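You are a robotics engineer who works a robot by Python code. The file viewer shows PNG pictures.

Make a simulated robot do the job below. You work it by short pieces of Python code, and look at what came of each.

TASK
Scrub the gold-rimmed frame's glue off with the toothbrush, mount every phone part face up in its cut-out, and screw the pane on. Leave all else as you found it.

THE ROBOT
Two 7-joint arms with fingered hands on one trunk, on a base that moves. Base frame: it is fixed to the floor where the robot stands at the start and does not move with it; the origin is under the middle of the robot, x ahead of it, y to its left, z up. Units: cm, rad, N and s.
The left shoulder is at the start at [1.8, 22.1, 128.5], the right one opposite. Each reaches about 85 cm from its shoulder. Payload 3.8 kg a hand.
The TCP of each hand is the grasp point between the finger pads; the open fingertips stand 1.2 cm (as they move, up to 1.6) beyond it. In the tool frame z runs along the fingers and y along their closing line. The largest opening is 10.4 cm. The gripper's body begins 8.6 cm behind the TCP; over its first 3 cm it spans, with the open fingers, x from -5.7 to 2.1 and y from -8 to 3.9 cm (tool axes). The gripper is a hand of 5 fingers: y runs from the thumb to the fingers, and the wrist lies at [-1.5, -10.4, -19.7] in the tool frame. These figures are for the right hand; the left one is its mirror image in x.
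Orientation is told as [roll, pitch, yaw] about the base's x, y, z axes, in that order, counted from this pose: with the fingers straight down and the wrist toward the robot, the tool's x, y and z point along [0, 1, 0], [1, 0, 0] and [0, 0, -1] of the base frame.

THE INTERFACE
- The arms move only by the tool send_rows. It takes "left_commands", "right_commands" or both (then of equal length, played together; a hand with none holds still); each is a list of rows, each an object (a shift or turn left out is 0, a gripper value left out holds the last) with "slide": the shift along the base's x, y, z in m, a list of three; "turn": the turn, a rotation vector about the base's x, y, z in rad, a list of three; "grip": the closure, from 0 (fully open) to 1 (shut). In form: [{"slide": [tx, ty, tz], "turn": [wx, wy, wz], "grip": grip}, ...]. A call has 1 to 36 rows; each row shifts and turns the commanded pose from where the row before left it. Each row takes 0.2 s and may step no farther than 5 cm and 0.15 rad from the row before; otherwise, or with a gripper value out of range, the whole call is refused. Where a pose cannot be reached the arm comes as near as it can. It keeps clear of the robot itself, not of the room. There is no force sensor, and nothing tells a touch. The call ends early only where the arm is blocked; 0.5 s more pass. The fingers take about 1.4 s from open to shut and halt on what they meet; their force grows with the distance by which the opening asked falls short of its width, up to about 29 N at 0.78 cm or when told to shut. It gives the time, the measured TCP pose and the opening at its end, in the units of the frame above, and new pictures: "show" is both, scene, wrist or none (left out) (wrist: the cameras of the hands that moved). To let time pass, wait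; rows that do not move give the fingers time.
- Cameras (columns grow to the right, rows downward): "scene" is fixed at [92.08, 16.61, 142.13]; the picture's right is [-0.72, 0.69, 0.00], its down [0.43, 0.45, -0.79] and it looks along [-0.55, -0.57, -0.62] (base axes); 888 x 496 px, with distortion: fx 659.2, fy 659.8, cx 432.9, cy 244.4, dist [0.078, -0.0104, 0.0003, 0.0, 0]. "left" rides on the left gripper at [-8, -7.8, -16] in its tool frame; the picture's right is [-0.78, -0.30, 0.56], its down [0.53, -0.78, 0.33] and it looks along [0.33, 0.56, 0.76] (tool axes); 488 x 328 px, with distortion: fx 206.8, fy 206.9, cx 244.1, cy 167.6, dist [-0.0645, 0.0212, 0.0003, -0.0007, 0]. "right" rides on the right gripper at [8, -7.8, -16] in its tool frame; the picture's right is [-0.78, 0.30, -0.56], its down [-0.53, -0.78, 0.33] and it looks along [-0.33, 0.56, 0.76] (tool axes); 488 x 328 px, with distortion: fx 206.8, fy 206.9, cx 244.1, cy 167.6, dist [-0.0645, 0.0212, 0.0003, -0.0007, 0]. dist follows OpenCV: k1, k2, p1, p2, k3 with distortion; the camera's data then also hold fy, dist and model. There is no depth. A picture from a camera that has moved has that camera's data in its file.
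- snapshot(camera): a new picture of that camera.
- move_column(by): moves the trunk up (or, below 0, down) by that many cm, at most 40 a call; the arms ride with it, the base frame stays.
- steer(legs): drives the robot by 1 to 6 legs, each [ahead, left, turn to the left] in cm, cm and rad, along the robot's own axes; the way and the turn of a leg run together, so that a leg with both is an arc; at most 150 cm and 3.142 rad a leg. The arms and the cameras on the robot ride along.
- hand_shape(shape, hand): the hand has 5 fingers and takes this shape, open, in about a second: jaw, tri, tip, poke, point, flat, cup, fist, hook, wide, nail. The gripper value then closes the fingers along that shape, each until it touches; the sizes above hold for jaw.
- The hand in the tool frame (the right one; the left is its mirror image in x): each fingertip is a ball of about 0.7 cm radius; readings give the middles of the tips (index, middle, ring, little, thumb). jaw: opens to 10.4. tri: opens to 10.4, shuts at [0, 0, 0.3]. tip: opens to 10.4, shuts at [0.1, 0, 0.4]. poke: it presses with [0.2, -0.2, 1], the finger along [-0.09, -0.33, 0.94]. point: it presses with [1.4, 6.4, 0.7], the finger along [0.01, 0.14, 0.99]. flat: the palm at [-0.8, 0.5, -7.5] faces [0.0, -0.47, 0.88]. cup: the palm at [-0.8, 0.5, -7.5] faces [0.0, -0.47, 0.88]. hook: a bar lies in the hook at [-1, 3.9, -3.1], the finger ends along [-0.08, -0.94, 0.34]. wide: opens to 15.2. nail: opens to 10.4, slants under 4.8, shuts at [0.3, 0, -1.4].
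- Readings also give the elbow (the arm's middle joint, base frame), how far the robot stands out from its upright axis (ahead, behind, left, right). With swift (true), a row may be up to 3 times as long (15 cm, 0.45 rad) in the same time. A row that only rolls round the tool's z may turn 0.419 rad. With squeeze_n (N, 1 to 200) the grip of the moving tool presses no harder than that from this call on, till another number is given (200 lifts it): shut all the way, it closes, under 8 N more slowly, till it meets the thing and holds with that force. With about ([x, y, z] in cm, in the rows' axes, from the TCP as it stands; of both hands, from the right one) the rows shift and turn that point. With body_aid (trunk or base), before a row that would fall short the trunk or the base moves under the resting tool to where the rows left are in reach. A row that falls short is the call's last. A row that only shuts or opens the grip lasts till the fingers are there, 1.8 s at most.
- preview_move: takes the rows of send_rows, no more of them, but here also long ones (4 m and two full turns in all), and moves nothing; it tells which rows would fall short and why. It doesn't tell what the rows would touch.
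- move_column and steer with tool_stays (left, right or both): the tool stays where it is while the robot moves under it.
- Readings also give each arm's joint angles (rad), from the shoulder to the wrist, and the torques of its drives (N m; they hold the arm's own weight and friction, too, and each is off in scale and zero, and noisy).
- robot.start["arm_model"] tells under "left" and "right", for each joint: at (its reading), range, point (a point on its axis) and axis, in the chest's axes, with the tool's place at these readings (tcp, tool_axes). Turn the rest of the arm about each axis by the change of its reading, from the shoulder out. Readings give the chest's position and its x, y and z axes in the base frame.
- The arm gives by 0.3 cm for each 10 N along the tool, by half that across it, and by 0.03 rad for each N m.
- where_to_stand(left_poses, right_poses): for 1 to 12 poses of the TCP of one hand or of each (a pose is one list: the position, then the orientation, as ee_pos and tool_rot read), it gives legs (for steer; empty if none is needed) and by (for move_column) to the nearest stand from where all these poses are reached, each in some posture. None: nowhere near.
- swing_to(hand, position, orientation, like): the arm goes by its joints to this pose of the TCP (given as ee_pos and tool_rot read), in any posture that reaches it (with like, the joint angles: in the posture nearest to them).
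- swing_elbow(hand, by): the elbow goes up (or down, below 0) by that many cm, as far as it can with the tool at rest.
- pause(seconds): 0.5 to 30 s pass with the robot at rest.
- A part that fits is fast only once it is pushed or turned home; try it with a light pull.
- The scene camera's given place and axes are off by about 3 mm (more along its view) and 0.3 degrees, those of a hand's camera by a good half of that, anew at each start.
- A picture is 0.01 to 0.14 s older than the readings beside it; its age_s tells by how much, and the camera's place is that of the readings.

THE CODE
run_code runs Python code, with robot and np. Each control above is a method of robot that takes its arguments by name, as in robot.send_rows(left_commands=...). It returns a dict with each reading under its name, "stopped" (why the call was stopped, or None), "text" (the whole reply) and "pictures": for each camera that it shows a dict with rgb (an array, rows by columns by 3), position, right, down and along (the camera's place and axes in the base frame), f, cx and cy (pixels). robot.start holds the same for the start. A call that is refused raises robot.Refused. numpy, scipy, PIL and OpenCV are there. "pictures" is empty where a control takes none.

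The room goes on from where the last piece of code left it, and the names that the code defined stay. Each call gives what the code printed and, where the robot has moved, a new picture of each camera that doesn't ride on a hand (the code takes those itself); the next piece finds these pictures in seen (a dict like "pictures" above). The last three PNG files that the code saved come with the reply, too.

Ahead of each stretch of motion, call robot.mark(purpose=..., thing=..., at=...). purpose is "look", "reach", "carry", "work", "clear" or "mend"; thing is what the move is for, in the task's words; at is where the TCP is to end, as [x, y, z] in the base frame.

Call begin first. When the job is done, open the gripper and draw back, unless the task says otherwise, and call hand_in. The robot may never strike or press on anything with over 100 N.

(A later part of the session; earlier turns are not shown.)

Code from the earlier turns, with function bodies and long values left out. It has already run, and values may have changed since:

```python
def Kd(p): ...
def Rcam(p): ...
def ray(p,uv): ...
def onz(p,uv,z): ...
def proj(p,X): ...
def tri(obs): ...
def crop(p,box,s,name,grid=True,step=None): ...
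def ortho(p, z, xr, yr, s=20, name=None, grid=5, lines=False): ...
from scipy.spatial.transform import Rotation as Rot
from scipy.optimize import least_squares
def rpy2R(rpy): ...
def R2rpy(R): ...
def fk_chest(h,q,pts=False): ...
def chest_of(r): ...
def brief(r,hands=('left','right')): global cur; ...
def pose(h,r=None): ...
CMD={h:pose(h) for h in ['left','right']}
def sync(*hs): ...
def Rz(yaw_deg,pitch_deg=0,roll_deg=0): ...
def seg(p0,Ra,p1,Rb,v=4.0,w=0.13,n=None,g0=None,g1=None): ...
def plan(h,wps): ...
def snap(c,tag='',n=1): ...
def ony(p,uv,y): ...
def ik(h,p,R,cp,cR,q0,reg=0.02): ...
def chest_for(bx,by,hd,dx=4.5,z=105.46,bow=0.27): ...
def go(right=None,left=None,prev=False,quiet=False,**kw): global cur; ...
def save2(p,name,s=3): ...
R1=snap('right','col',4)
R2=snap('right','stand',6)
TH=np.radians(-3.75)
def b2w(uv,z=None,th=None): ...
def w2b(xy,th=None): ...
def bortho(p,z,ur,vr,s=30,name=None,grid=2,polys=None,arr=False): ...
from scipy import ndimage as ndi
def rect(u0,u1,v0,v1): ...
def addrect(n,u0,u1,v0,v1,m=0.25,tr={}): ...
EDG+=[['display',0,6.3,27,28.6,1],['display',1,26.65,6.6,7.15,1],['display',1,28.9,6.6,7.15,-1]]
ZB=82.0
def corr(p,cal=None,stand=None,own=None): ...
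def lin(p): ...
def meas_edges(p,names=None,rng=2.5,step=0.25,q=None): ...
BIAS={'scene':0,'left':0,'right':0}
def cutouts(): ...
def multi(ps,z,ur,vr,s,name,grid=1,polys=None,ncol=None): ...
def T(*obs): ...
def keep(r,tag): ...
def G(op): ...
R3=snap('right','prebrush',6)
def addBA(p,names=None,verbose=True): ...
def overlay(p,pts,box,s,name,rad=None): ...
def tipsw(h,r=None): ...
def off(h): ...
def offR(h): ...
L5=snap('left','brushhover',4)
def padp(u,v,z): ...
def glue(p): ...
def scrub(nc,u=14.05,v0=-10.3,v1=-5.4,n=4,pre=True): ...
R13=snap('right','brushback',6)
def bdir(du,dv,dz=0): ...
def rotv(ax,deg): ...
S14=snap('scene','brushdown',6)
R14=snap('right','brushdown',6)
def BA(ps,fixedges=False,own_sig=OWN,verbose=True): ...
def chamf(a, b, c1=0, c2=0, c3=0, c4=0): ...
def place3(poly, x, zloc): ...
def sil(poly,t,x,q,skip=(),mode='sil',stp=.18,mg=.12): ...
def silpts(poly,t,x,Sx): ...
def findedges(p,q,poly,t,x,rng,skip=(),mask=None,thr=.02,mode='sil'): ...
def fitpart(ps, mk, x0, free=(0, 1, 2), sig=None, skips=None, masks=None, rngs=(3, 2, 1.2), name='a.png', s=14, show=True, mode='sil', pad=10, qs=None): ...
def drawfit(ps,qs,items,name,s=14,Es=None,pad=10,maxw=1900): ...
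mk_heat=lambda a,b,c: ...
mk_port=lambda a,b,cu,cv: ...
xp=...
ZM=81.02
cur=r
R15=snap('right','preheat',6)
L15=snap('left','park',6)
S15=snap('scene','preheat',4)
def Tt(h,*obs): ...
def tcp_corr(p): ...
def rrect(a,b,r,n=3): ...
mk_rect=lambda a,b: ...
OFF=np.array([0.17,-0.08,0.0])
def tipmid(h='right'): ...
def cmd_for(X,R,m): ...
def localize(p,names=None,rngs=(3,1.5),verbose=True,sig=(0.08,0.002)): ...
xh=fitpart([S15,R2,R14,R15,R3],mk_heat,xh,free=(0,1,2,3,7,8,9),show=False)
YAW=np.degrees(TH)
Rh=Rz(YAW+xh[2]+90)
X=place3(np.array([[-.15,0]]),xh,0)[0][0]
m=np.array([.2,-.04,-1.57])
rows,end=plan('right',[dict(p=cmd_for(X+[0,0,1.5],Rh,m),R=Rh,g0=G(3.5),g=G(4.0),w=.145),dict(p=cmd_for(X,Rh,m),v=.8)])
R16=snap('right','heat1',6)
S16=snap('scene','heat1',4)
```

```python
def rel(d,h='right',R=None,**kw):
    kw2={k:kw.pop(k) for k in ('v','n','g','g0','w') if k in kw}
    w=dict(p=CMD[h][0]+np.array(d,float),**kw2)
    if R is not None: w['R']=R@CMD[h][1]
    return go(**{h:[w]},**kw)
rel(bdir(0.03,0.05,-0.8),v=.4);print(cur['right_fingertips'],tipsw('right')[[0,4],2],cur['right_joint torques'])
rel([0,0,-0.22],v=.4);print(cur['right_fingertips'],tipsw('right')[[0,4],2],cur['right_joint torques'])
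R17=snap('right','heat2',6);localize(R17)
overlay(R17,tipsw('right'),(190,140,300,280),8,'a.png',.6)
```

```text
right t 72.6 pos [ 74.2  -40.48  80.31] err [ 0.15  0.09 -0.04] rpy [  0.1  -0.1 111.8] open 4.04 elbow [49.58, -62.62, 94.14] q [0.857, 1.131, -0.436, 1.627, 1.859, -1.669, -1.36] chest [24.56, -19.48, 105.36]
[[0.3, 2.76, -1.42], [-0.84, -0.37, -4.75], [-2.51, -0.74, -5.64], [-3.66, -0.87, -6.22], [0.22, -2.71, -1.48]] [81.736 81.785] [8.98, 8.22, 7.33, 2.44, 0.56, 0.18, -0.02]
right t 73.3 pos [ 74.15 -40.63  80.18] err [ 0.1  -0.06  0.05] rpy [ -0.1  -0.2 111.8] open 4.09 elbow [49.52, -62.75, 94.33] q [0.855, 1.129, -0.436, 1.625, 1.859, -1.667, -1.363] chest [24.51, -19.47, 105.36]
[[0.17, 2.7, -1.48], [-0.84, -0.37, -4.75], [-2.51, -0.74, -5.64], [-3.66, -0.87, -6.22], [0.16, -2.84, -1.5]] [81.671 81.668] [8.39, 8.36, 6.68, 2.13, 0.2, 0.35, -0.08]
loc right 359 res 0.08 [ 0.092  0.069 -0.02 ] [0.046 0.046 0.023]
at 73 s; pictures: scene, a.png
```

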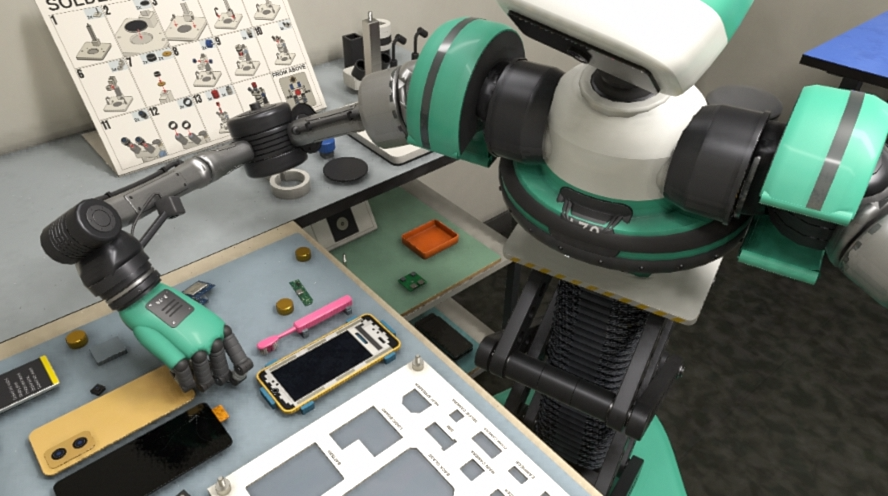

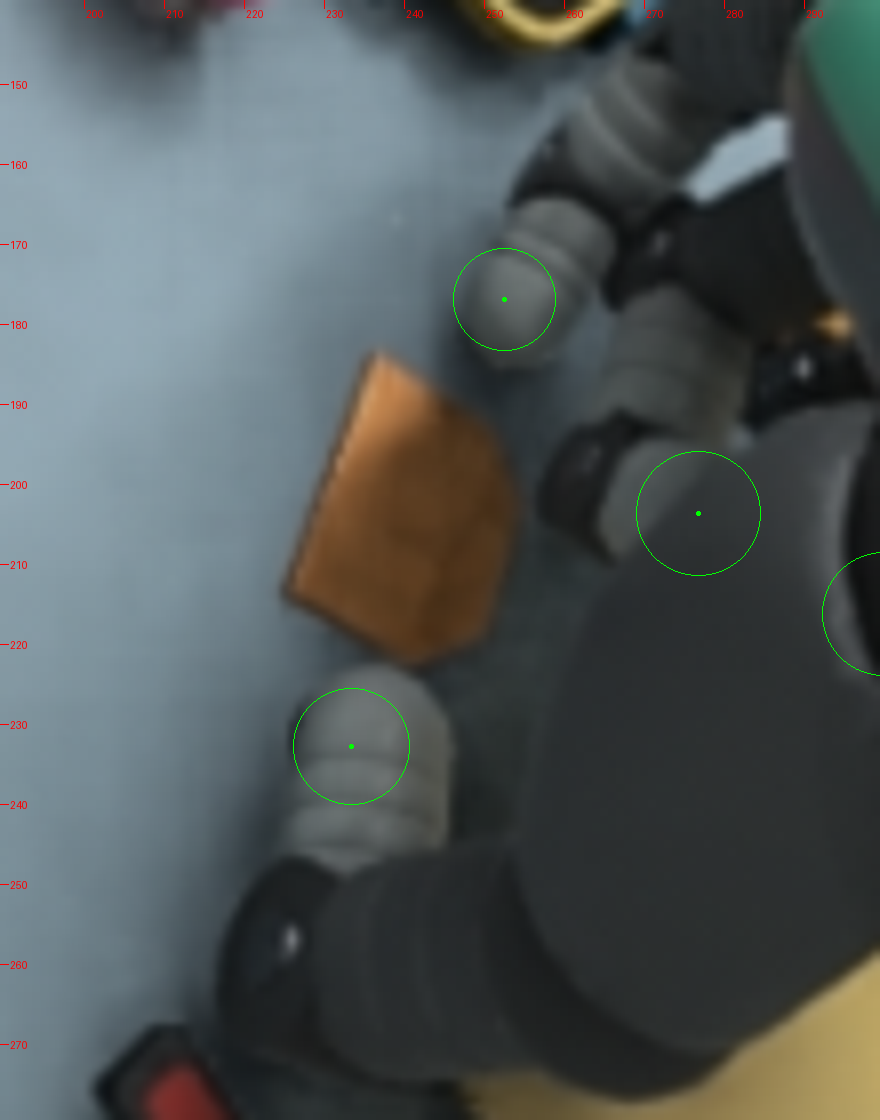

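```python
def grip(g,h='right',**kw):
    global cur
    r=robot.send_rows(**{h+'_commands':[{'grip':float(g)}]},**kw);cur=r
    t=r[h+'_fingertips'];print('grip',r['t'],'open',r[h+'_opening'],t[0],t[1],t[4],'pos',r[h+'_ee_pos'],r['stopped']);return r
rel([0,0,-0.14],quiet=True)
grip(1,squeeze_n=5)
R18=snap('right','heat3',6);localize(R18)
overlay(R18,tipsw('right'),(190,140,300,280),8,'a.png')
x1=fitpart([R18],mk_heat,xh,name='b.png')
```

```text
grip 74.5 open 3.29 [0.23, 2.27, -1.49] [-0.84, -0.37, -4.75] [0.21, -2.25, -1.52] pos [74.14, -40.52, 80.3] None
loc right 364 res 0.06 [-0.059  0.192  0.056] [ 0.075 -0.079  0.08 ]
fit [ 18.826 -16.235  25.999  81.061   0.      0.      0.08    2.46    3.05    0.719] res [(38, 0.11)]
at 74 s; pictures: scene, a.png, b.png
```

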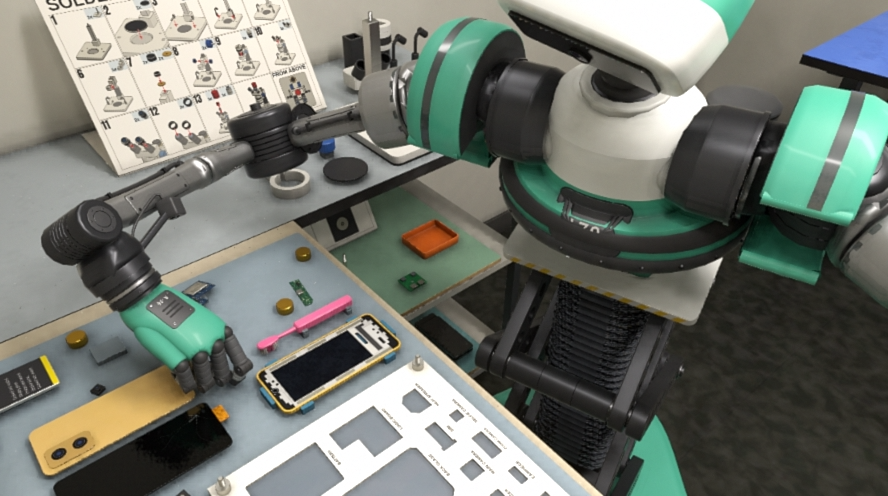

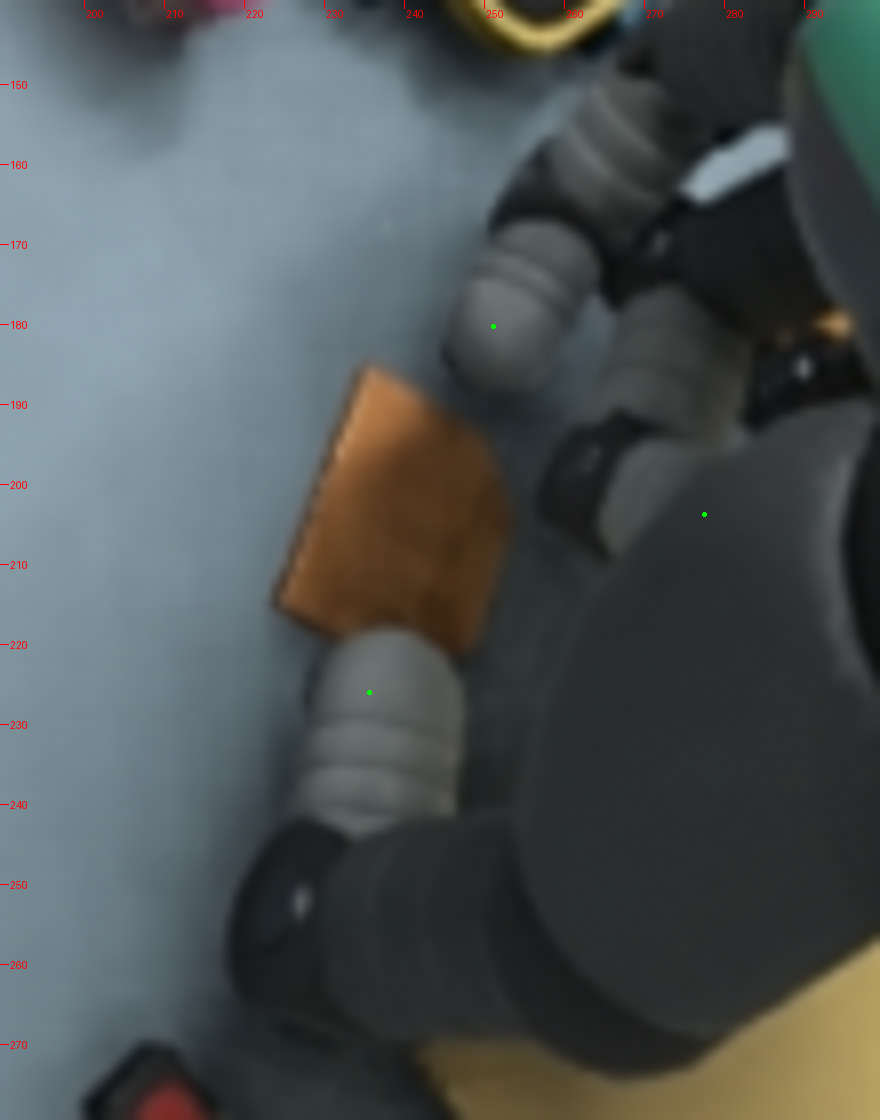

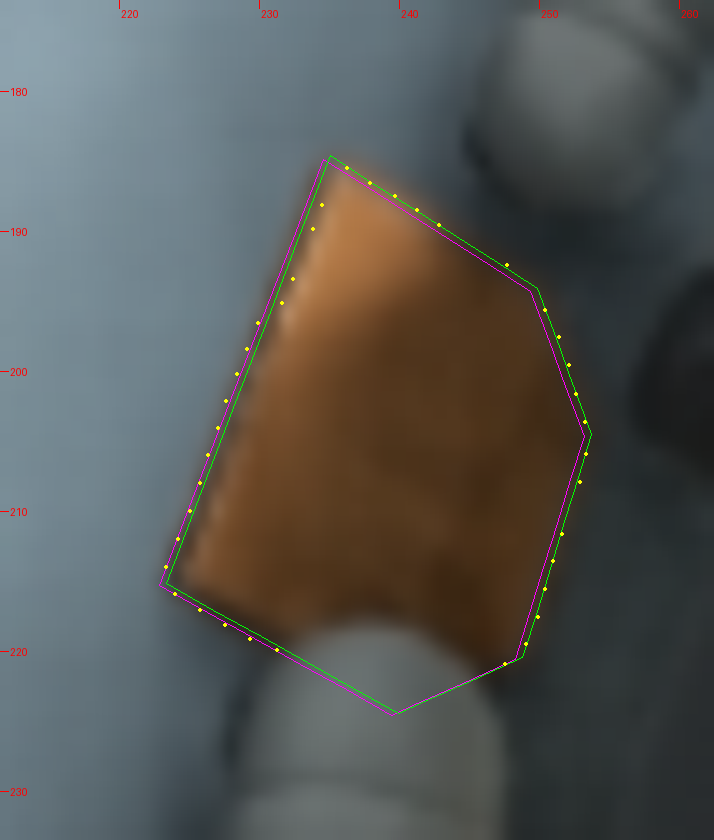

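```python
rel([0,0,0.25],n=2)
t=cur['right_fingertips'];print(t[0],t[4])
R19=snap('right','heat4',6);localize(R19)
overlay(R19,tipsw('right'),(190,140,300,280),8,'a.png')
x1=fitpart([R19],mk_heat,xh,name='b.png')
```

```text
right t 75.4 pos [ 74.25 -40.46  80.42] err [0.2  0.11 0.18] rpy [ -0.1  -0.2 111.7] open 2.58 elbow [49.5, -62.66, 94.48] q [0.855, 1.129, -0.435, 1.627, 1.857, -1.667, -1.36] chest [24.54, -19.46, 105.35]
[0.3, 1.97, -1.41] [0.16, -2.1, -1.52]
loc right 371 res 0.06 [ 0.036  0.02  -0.006] [-0.019  0.012 -0.006]
fit [ 18.8   -16.207  25.91   81.061   0.      0.      0.08    2.46    3.05    0.719] res [(30, 0.14)]
at 75 s; pictures: scene, a.png, b.png
```

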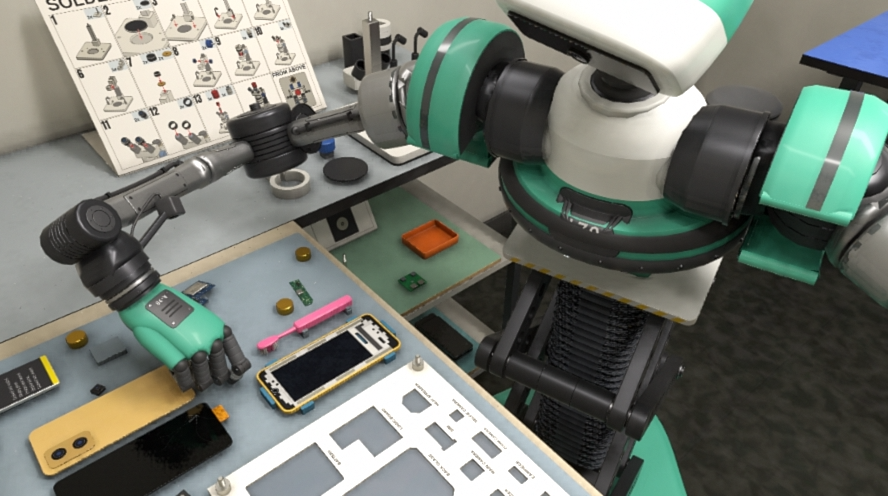

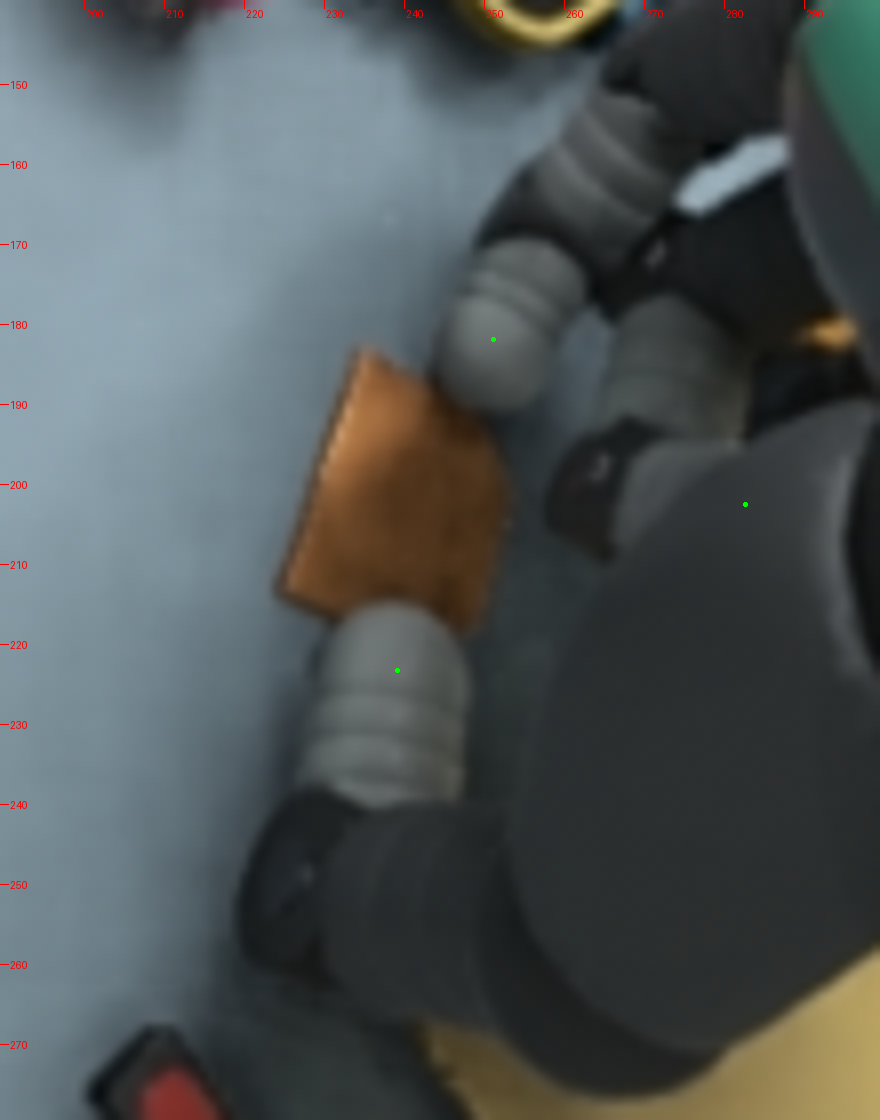

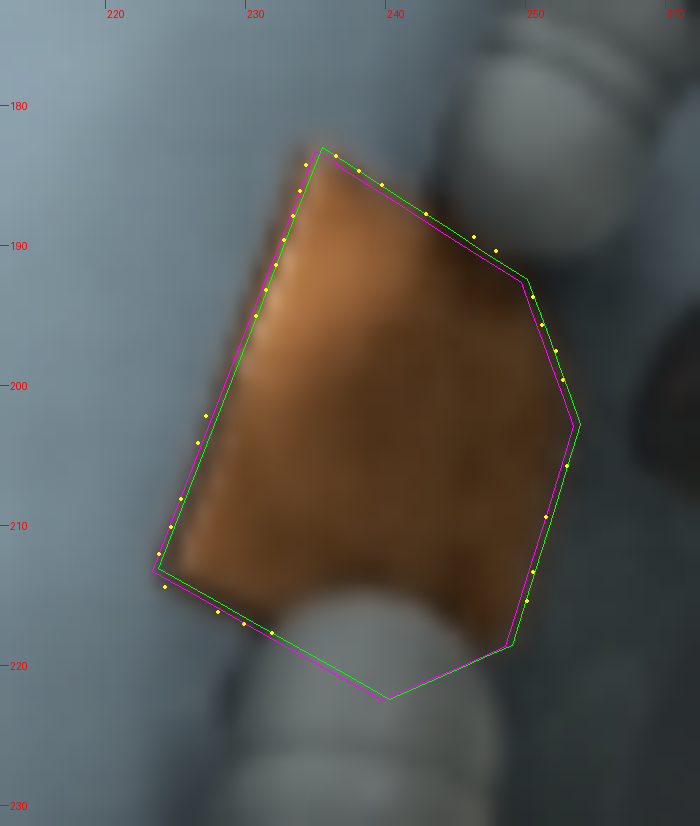

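```python
robot.mark(purpose='carry',thing='heat spreader',at=list(map(float,b2w([3.35,3.85],81.8))))
p=CMD['right'][0]
go(right=[dict(p=p+[0,0,.5],n=2),dict(p=p+[0,0,2.1],n=2)])
t=cur['right_fingertips'];print(t[0],t[4])
R20=snap('right','heat5',6);localize(R20)
overlay(R20,tipsw('right'),(190,140,300,280),8,'a.png')
```

```text
right t 76.6 pos [ 74.33 -40.56  82.31] err [ 0.28  0.01 -0.03] rpy [ -0.1  -0.1 111.8] open 2.56 elbow [50.11, -62.49, 94.85] q [0.89, 1.131, -0.424, 1.634, 1.871, -1.703, -1.328] chest [24.55, -19.48, 105.36]
[0.19, 2.02, -1.44] [0.16, -2.1, -1.52]
loc right 358 res 0.07 [ 0.045 -0.01  -0.113] [-0.073 -0.067  0.023]
at 77 s; pictures: scene, a.png
```

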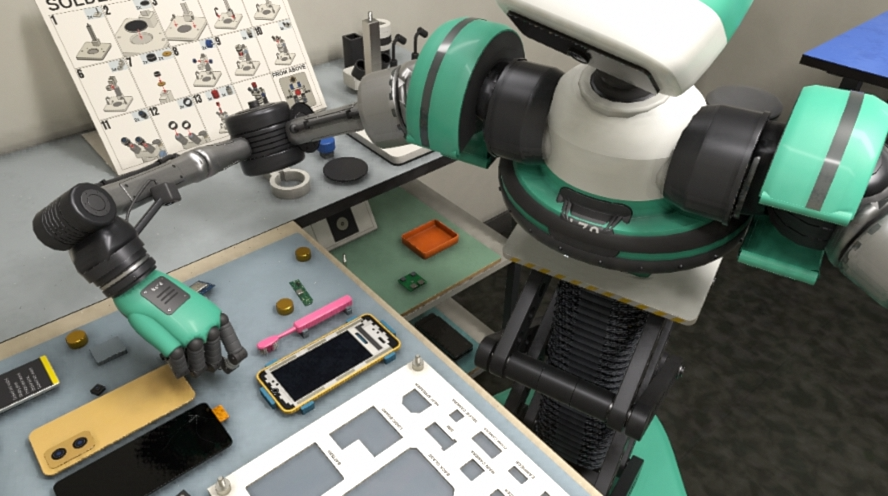

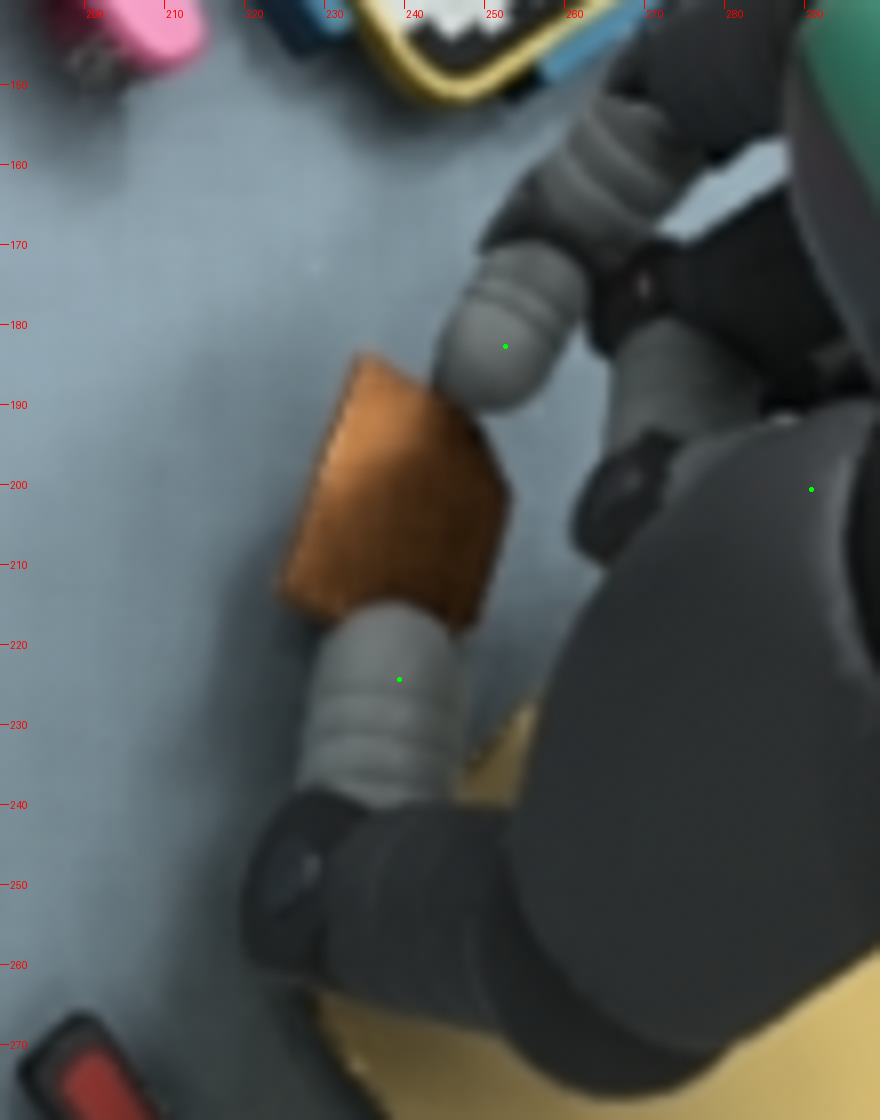

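```python
def x2T(x):
    _,R=place3(np.zeros((1,2)),x,0);return b2w(x[:2],x[3]),R
def T2x(o,R,x):
    e=Rot.from_matrix(R).as_euler('xyz',degrees=True);y=np.array(x,float).copy()
    y[:2]=w2b(o);y[3]=o[2];y[2]=(e[2]-np.degrees(TH)+180)%360-180;y[4:6]=e[:2];return y
HELD={}
def hold(p,x,mk):
    q=corr(p);Rc=Rcam(q).T;o,R=x2T(x);P,Rt=tcp_corr(p)
    HELD.update(o=Rc.T@(o-q['position']),R=Rc.T@R,x=np.array(x),mk=mk,ot=Rt.T@(o-P),Rt=Rt.T@R)
    print('in tool',HELD['ot'])
def heldx(p):
    q=corr(p);Rc=Rcam(q).T;return T2x(q['position']+Rc@HELD['o'],Rc@HELD['R'],HELD['x'])
def target(n,dz=0,yaw=0,du=0,dv=0):
    e=cutouts()[n];x=HELD['x'].copy();x[:6]=[(e[0]+e[1])/2+du,(e[2]+e[3])/2+dv,yaw,ZB+dz,0,0];return x
def cmd_to(x):
    o,R=x2T(x);Rt=R@HELD['Rt'].T
    return o-Rt@HELD['ot']-OFF,Rt
def cutpoly(n):
    e=cutouts()[n];x=np.array([(e[0]+e[1])/2,(e[2]+e[3])/2,0,ZB,0,0,0]);return chamf(e[1]-e[0],e[3]-e[2]),0,x
FREE=list(cutouts().keys())
hold(R19,x1,mk_heat)
pt,Rt=cmd_to(target('heat',0.5));print(pt,np.degrees(R2rpy(Rt)))
p=CMD['right'][0]
w=[dict(p=p+[-1.5,2,3.2],n=2),dict(p=pt+[1,-1.5,3.2],R=Rt,v=3.5),dict(p=pt+[0,0,1],n=1),dict(p=pt,n=2)]
go(right=w,prev=True);go(right=w)
def look(n,yaw=0,du=0,dv=0,free=(0,1,2),skips=None,name='a.png',fit=True,mask=None,s=14,rngs=(2,1.2)):
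    p=snap('right','look '+n,8);localize(p,[k for k in FREE if k!=n])
    x=heldx(p);print('carried',np.round(x[:6],3))
    mk=HELD['mk'];y=x
    if fit: y=fitpart([p],mk,x,free=free,skips={0:skips or ()},masks={0:mask},show=False,rngs=rngs,sig={0:.15,1:.15,2:3})
    t=target(n,0,yaw,du,dv);print('to go (u,v,yaw,height)',np.round(t[:2]-y[:2],3),round((t[2]-y[2]+180)%360-180,2),round(y[3]-ZB,3))
    drawfit([p],[corr(p)],[(mk(*y[7:]),y[6],y),(mk(*y[7:]),0,t)],name,s,pad=14)
    return p,y
R21,y=look('heat')
```

```text
in tool [ 0.227 -0.155 -0.648]
[ 60.319 -19.434  82.203] [-0.039 -0.216 85.753]
preview 11 every row is in reach
right fingertips at the last pose, as now bent (base frame): [[60.4, -17.5, 83.6], [61.4, -19.8, 87.9], [62.9, -20.3, 88.6], [64.1, -20.4, 89.1], [60.1, -21.5, 83.7]]
right t 79.2 pos [ 60.48 -19.48  82.21] err [ 0.16 -0.05  0.01] rpy [-0.3 -0.2 86. ] open 2.56 elbow [51.35, -59.74, 91.5] q [0.873, 0.983, -0.646, 2.358, 1.354, -1.292, -0.164] chest [24.43, -19.49, 105.56]
loc right 300 res 0.07 [-0.067  0.025 -0.031] [ 0.021 -0.069  0.008]
carried [ 3.581  3.988  0.15  82.924 -0.003 -0.258]
fit [ 3.58   3.957  1.99  82.924 -0.003 -0.258  0.08   2.46   3.05   0.719] res [(34, 0.1)]
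to go (u,v,yaw,height) [-0.084 -0.159] -1.99 0.574
at 79 s; pictures: scene, a.png
```

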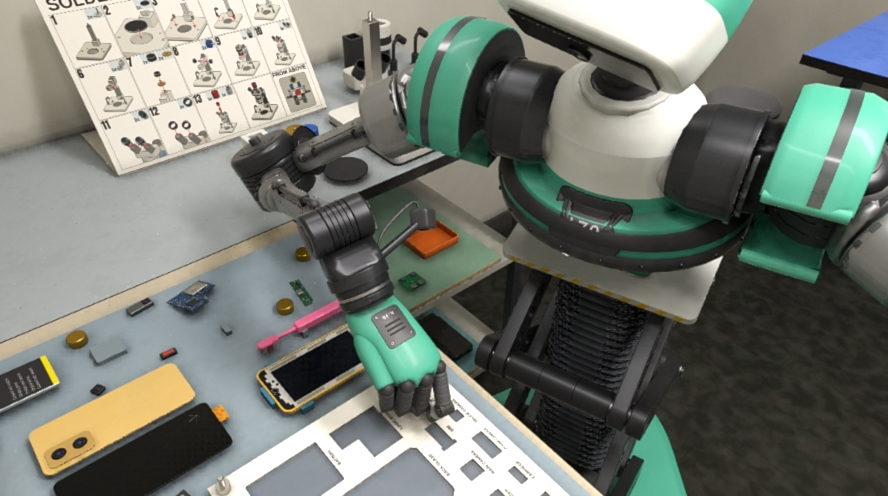

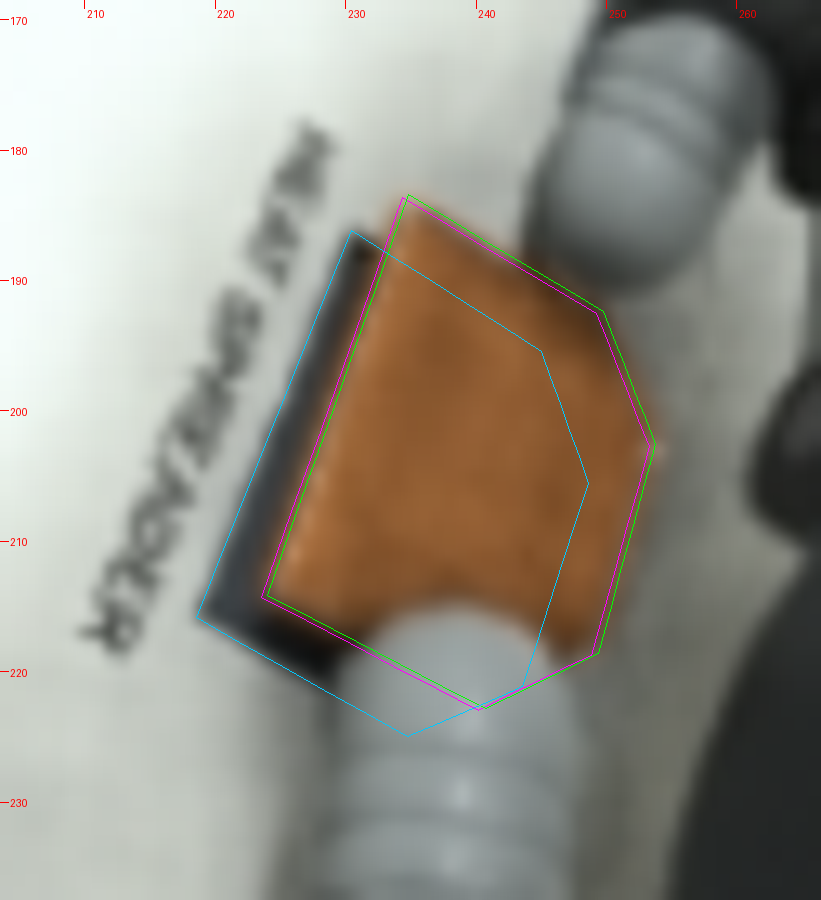

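```python
def feat(p,kind):
    q=dict(p);a=p['rgb'].astype(np.float32)/255
    if kind=='rb': g=1.5*(a[...,0]-a[...,2])
    elif kind=='green': g=3*(a[...,1]-.5*(a[...,0]+a[...,2]))
    q['spl']=[ndi.spline_filter(g,3)];return q
r=robot.swing_elbow(hand='right',by=12);cur=r;brief(r,['right'])
R21b=snap('right','look heat',8);localize(R21b,[k for k in FREE if k!='heat'])
xa=fitpart([feat(R19,'rb')],mk_heat,x1,name='b.png',free=(0,1,2))
hold(R19,xa,mk_heat)
x=heldx(R21b);print(x)
y=fitpart([feat(R21b,'rb')],mk_heat,x,name='a.png',free=(0,1,2))
print(target('heat'))
```

```text
t 81.0 stopped None base [19.79, -20.63, 0.253] chest [24.46, -19.53, 105.52]
  right [60.49, -19.43, 82.2] [-0.005, -0.004, 1.501] open 2.56 nail elbow [53.14, -62.22, 103.01] q [1.731, 1.201, -1.552, 2.36, 1.55, -0.895, -0.11]
loc right 299 res 0.08 [-0.061  0.115 -0.045] [ 0.064  0.014 -0.01 ]
fit [ 18.787 -16.176  28.294  81.061   0.      0.      0.08    2.46    3.05    0.719] res [(24, 0.03)]
in tool [ 0.225 -0.121 -0.648]
[ 3.536  4.037  2.505 82.919  0.072 -0.269  0.08   2.46   3.05   0.719]
fit [ 3.482  4.004  2.258 82.919  0.072 -0.269  0.08   2.46   3.05   0.719] res [(23, 0.06)]
[ 3.496  3.798  0.    82.35   0.     0.     0.08   2.46   3.05   0.719]
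at 81 s; pictures: scene, b.png, a.png
```

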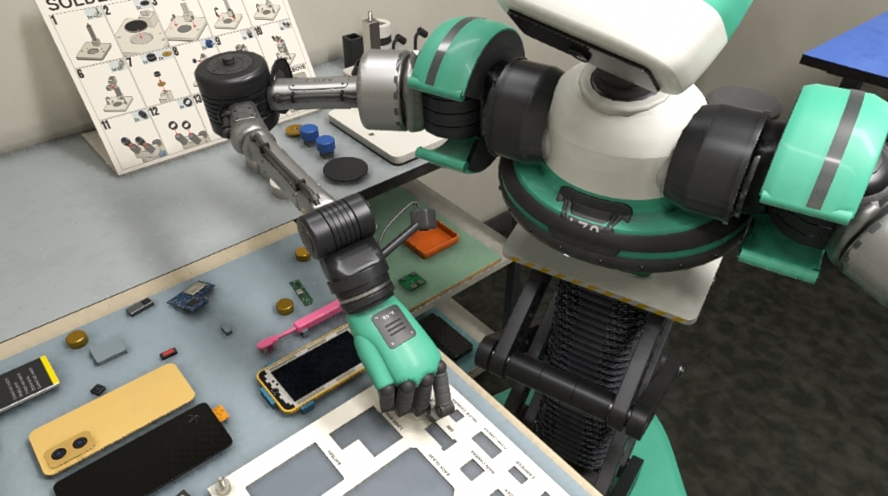

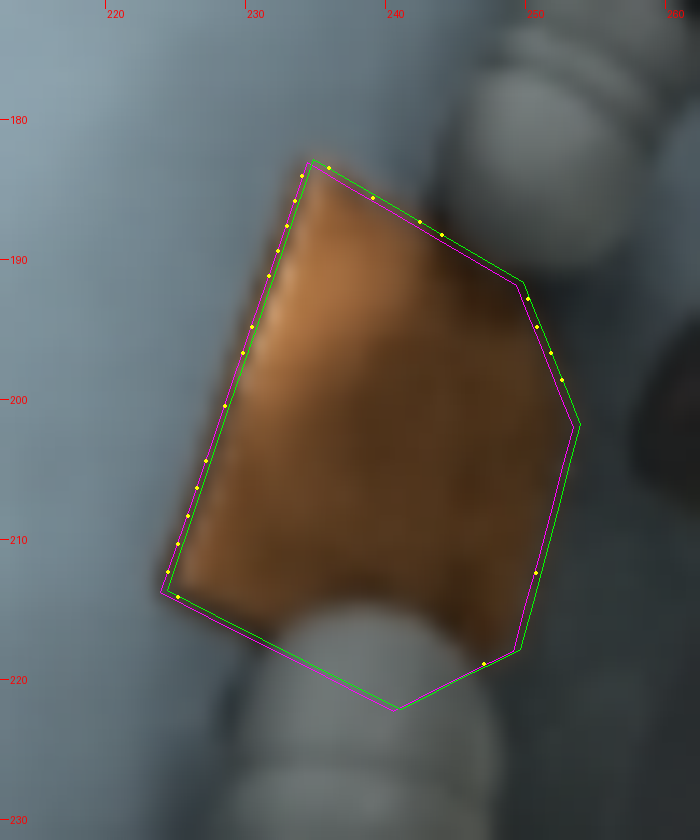

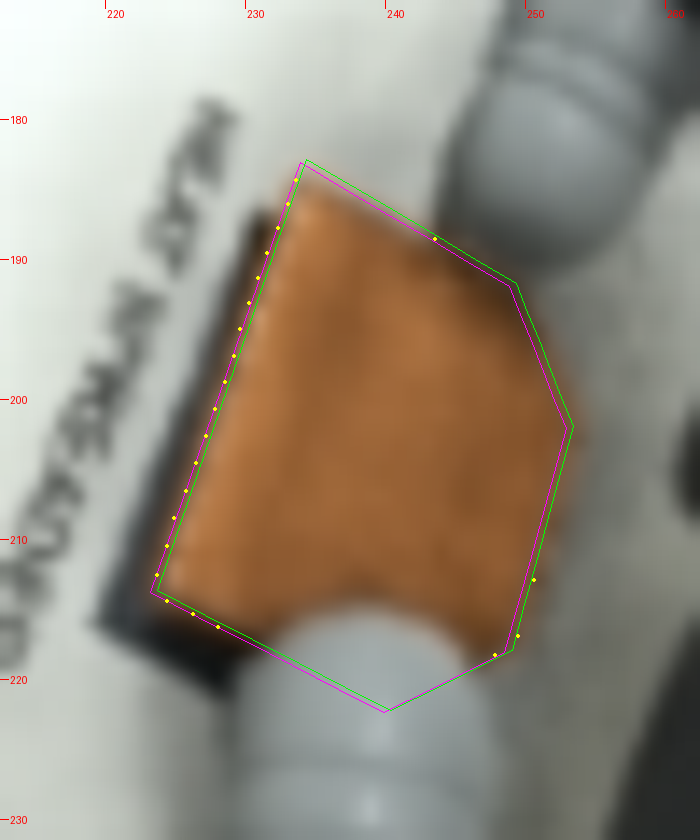

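```python
def nudge(y,t,n=2,tilt=False,quiet=True):
    t=np.array(t,float).copy()
    if not tilt: t[4:6]=y[4:6]
    o0,Ra=x2T(y);o1,Rb=x2T(t);dR=Rb@Ra.T
    p,R=CMD['right'];pa=p+OFF
    go(right=[dict(p=o1+dR@(pa-o0)-OFF,R=dR@R,n=n)],quiet=quiet)
y[1]-=0.02
nudge(y,target('heat',0.06),n=3,quiet=False)
t=cur['right_fingertips'];print(t[0],t[4])
R22=snap('right','look heat',8);localize(R22,[k for k in FREE if k!='heat'])
x=heldx(R22);print(x)
y=fitpart([feat(R22,'rb')],mk_heat,x,free=(0,1,2),show=False)
drawfit([R22],[corr(R22)],[(mk_heat(*y[7:]),y[6],y),cutpoly('heat')],'a.png',18,pad=12)
crop(R22,(205,165,270,240),14,'b.png')
```

```text
right t 82.0 pos [ 60.53 -19.6   81.54] err [ 0.21  0.03 -0.15] rpy [-0.2 -0.2 83.3] open 2.56 elbow [52.71, -61.91, 103.05] q [1.723, 1.213, -1.566, 2.375, 1.497, -0.88, -0.051] chest [24.42, -19.52, 105.57]
[0.19, 2.02, -1.44] [0.16, -2.1, -1.52]
loc right 294 res 0.07 [ 0.019  0.016 -0.058] [-0.006  0.016  0.006]
[ 3.531  3.824  0.048 82.435  0.017 -0.175  0.08   2.46   3.05   0.719]
fit [ 3.501  3.836  0.369 82.435  0.017 -0.175  0.08   2.46   3.05   0.719] res [(30, 0.05)]
at 82 s; pictures: scene, a.png, b.png
```

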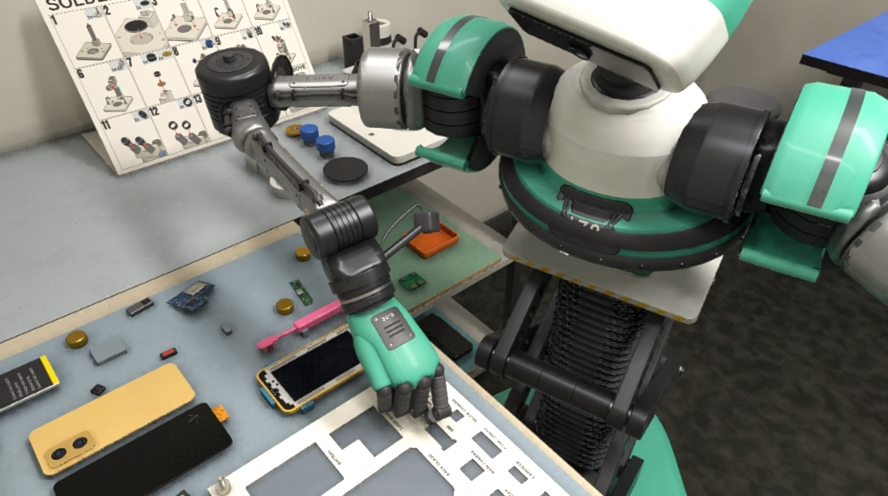

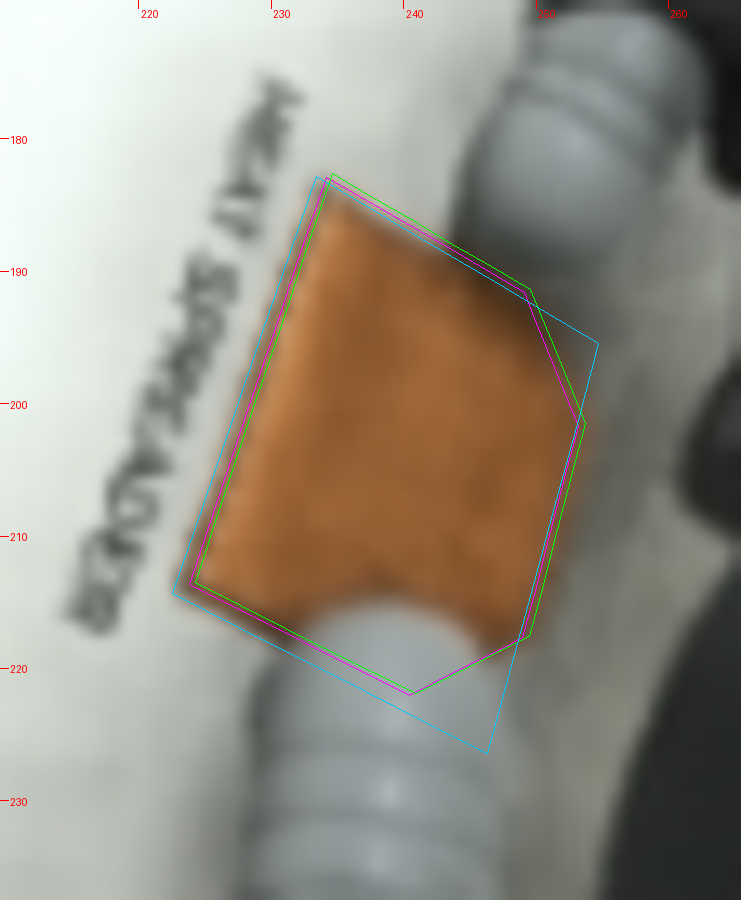

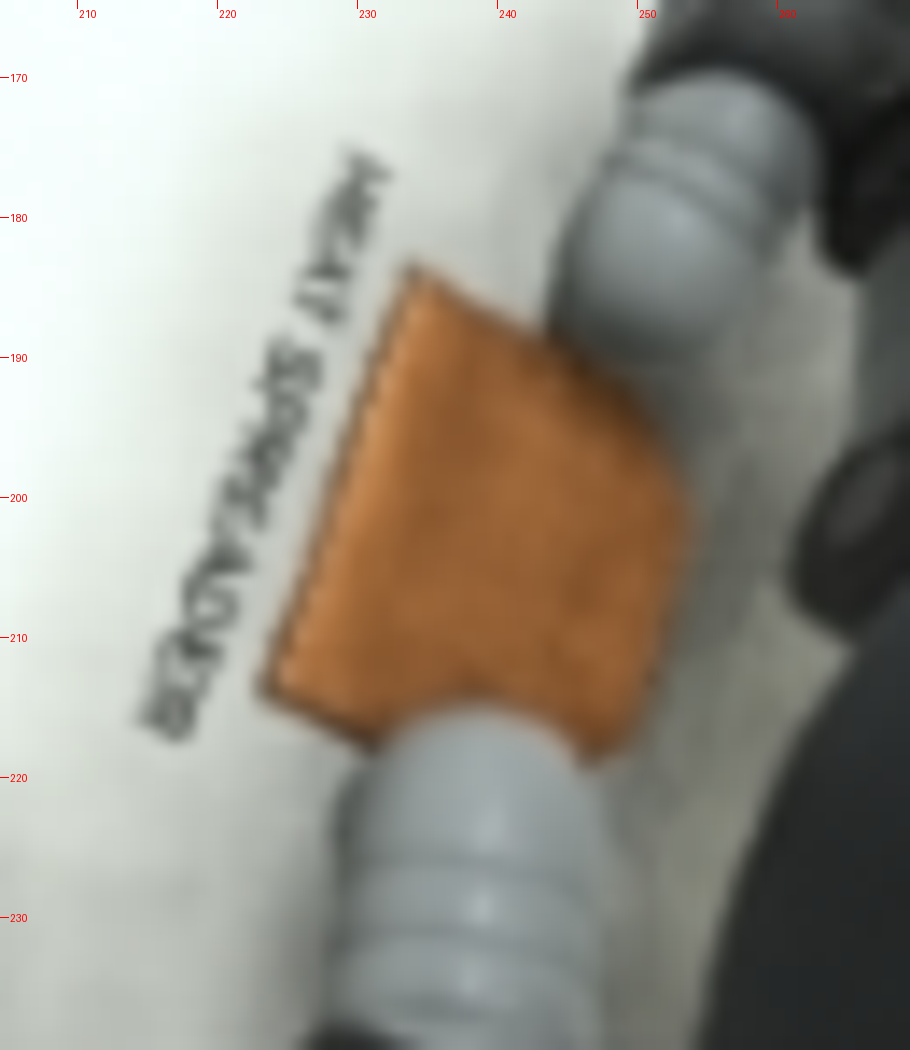

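```python
rel(bdir(-0.01,0,-0.07),quiet=True)
robot.mark(purpose='clear',thing='heat spreader',at=list(map(float,pose('right')[0]+[0,0,3])))
grip(G(3.9))
R23=snap('right','heat rel',8)
rel([0,0,2.5],n=2)
R24=snap('right','heat done',8);S24=snap('scene','heat done',8);L24=snap('left','heat done',8)
localize(R24,[k for k in FREE if k!='heat'])
x=target('heat',-0.08)
y=fitpart([feat(R24,'rb'),feat(S24,'rb')],mk_heat,x,free=(0,1,2,3),name='a.png');print(x)
crop(R23,(205,165,270,240),12,'b.png');crop(R24,(195,170,260,245),12,'c.png')
```

```text
grip 84.0 open 4.15 [0.08, 2.85, -1.41] [-0.89, -0.36, -4.67] [0.07, -2.77, -1.55] pos [60.56, -19.6, 81.51] None
right t 84.8 pos [ 60.47 -19.76  84.14] err [ 0.16 -0.13  0.02] rpy [-0.3 -0.2 83.3] open 3.98 elbow [52.64, -62.15, 103.88] q [1.759, 1.218, -1.517, 2.381, 1.564, -0.929, -0.051] chest [24.42, -19.52, 105.57]
loc right 294 res 0.07 [-0.091  0.012 -0.108] [-0.007 -0.203 -0.023]
fit [ 3.488  3.822 -0.08  82.337  0.     0.     0.08   2.46   3.05   0.719] res [(21, 0.07), (13, 0.04)]
[ 3.496  3.798  0.    82.27   0.     0.     0.08   2.46   3.05   0.719]
at 85 s; pictures: scene, a.png, b.png, c.png
```

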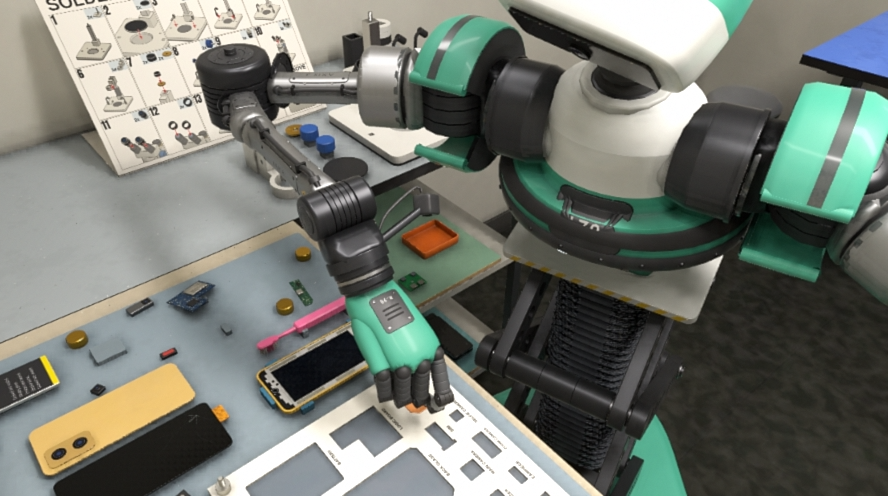

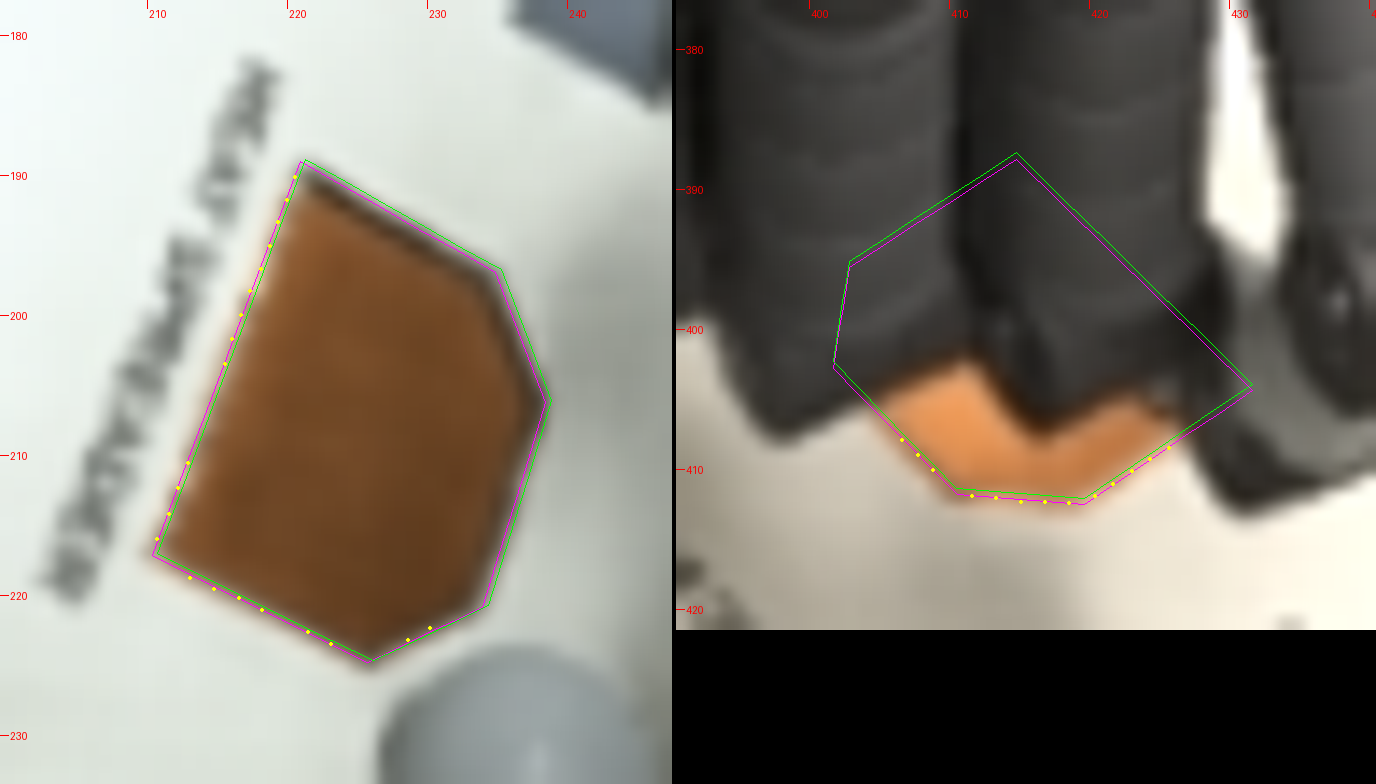

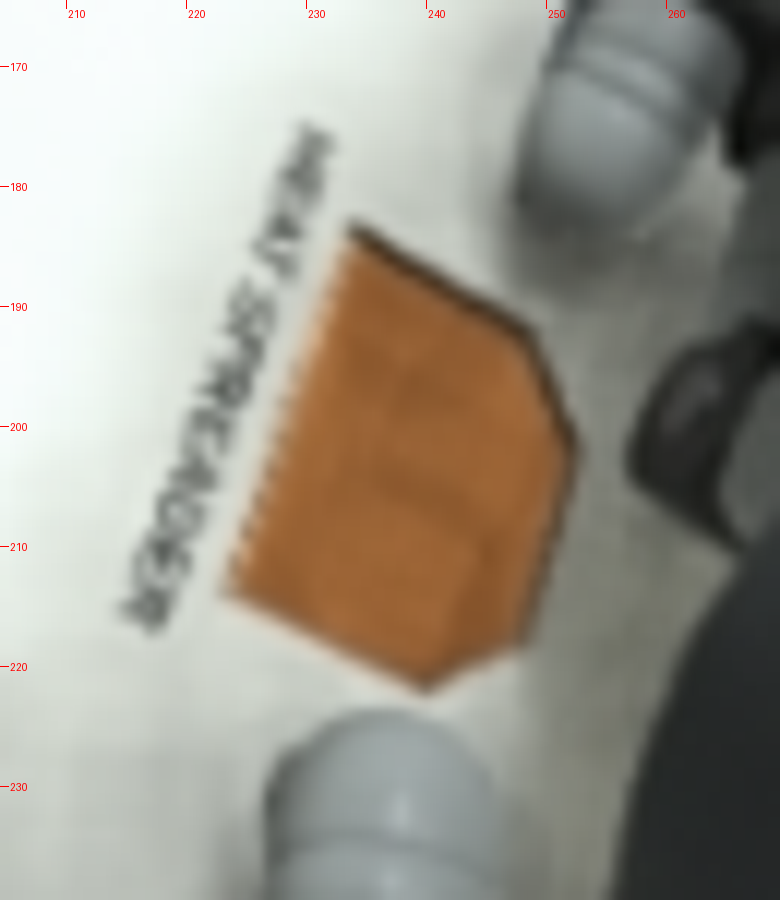

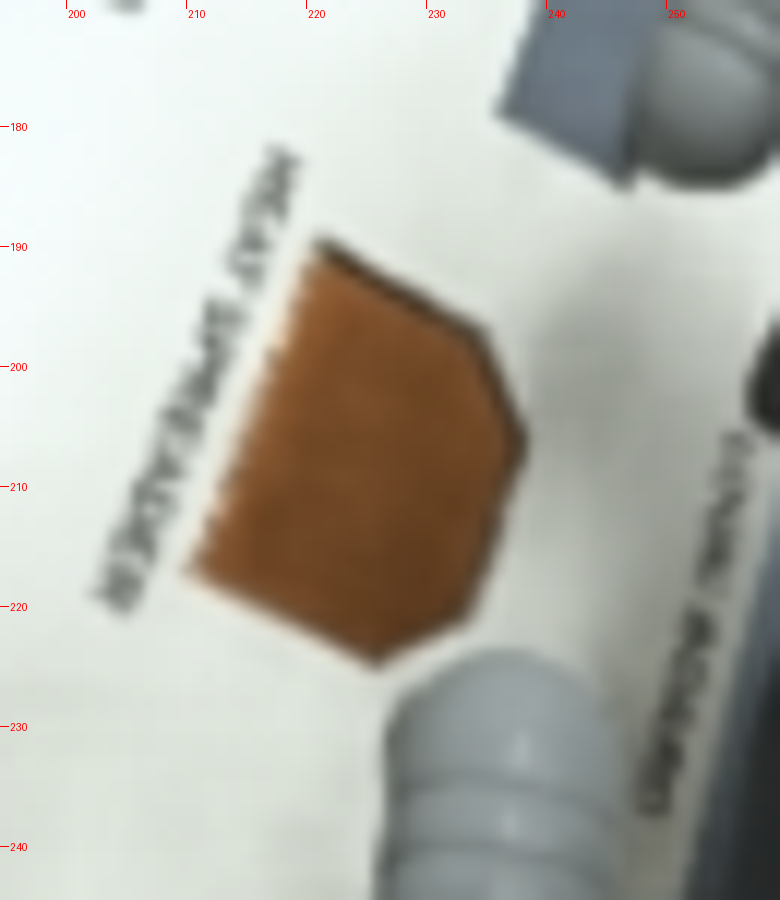

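```python
FREE.remove('heat')
xp=fitpart([S15,R14,R13,R3],mk_port,xp,free=(0,1,2,3,7,8,9,10),show=False)
def nailpose(x,loc,dyaw,h,tilt=0):
    # hand pose with the nails' middle h over the part's bottom at the part's point loc
    X=place3(np.array([loc],float),x,0)[0][0];X[2]=x[3]+h
    R=Rz(np.degrees(TH)+x[2]+dyaw)
    return X-R@np.array([.15,-.05,-.68])-OFF,R
xp[3]=ZM
pp,Rp=nailpose(xp,(0,1.0),0,1.3)
print(pp,np.degrees(R2rpy(Rp)))
robot.mark(purpose='reach',thing='port board',at=list(map(float,pp-[0,0,1.3])))
p,R=CMD['right']
w=[dict(p=p+[0,-1,2],n=1),dict(p=pp+[0,0,3.5],R=Rp,g0=G(3.9),g=G(3.0),w=.145),dict(p=pp,v=1.5)]
go(right=w,prev=True)
cp,cR=chest_of(cur);print(ik('right',pp,Rp,cp,cR,np.array([1.3,1.8,-1.2,2.2,2.2,-1,-2.2])))
```

```text
fit [  3.17  -21.676 172.036  80.996   0.      0.      0.1     1.405   5.634   0.424   0.587] res [(58, 0.08), (57, 0.09), (61, 0.07), (56, 0.14)]
[ 57.767 -45.785  81.64 ] [  0.      0.    168.066]
preview 15 every row is in reach
right fingertips at the last pose, as now bent (base frame): [[55.3, -45.4, 82.9], [58.5, -45.1, 86.4], [59.2, -43.6, 87.1], [59.5, -42.4, 87.8], [60.7, -46.5, 83.1]]
(array([ 1.292,  1.593, -1.128,  2.13 ,  2.077, -1.821, -2.094]), np.float64(8.067070544182605e-05))
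at 85 s; pictures: scene
```

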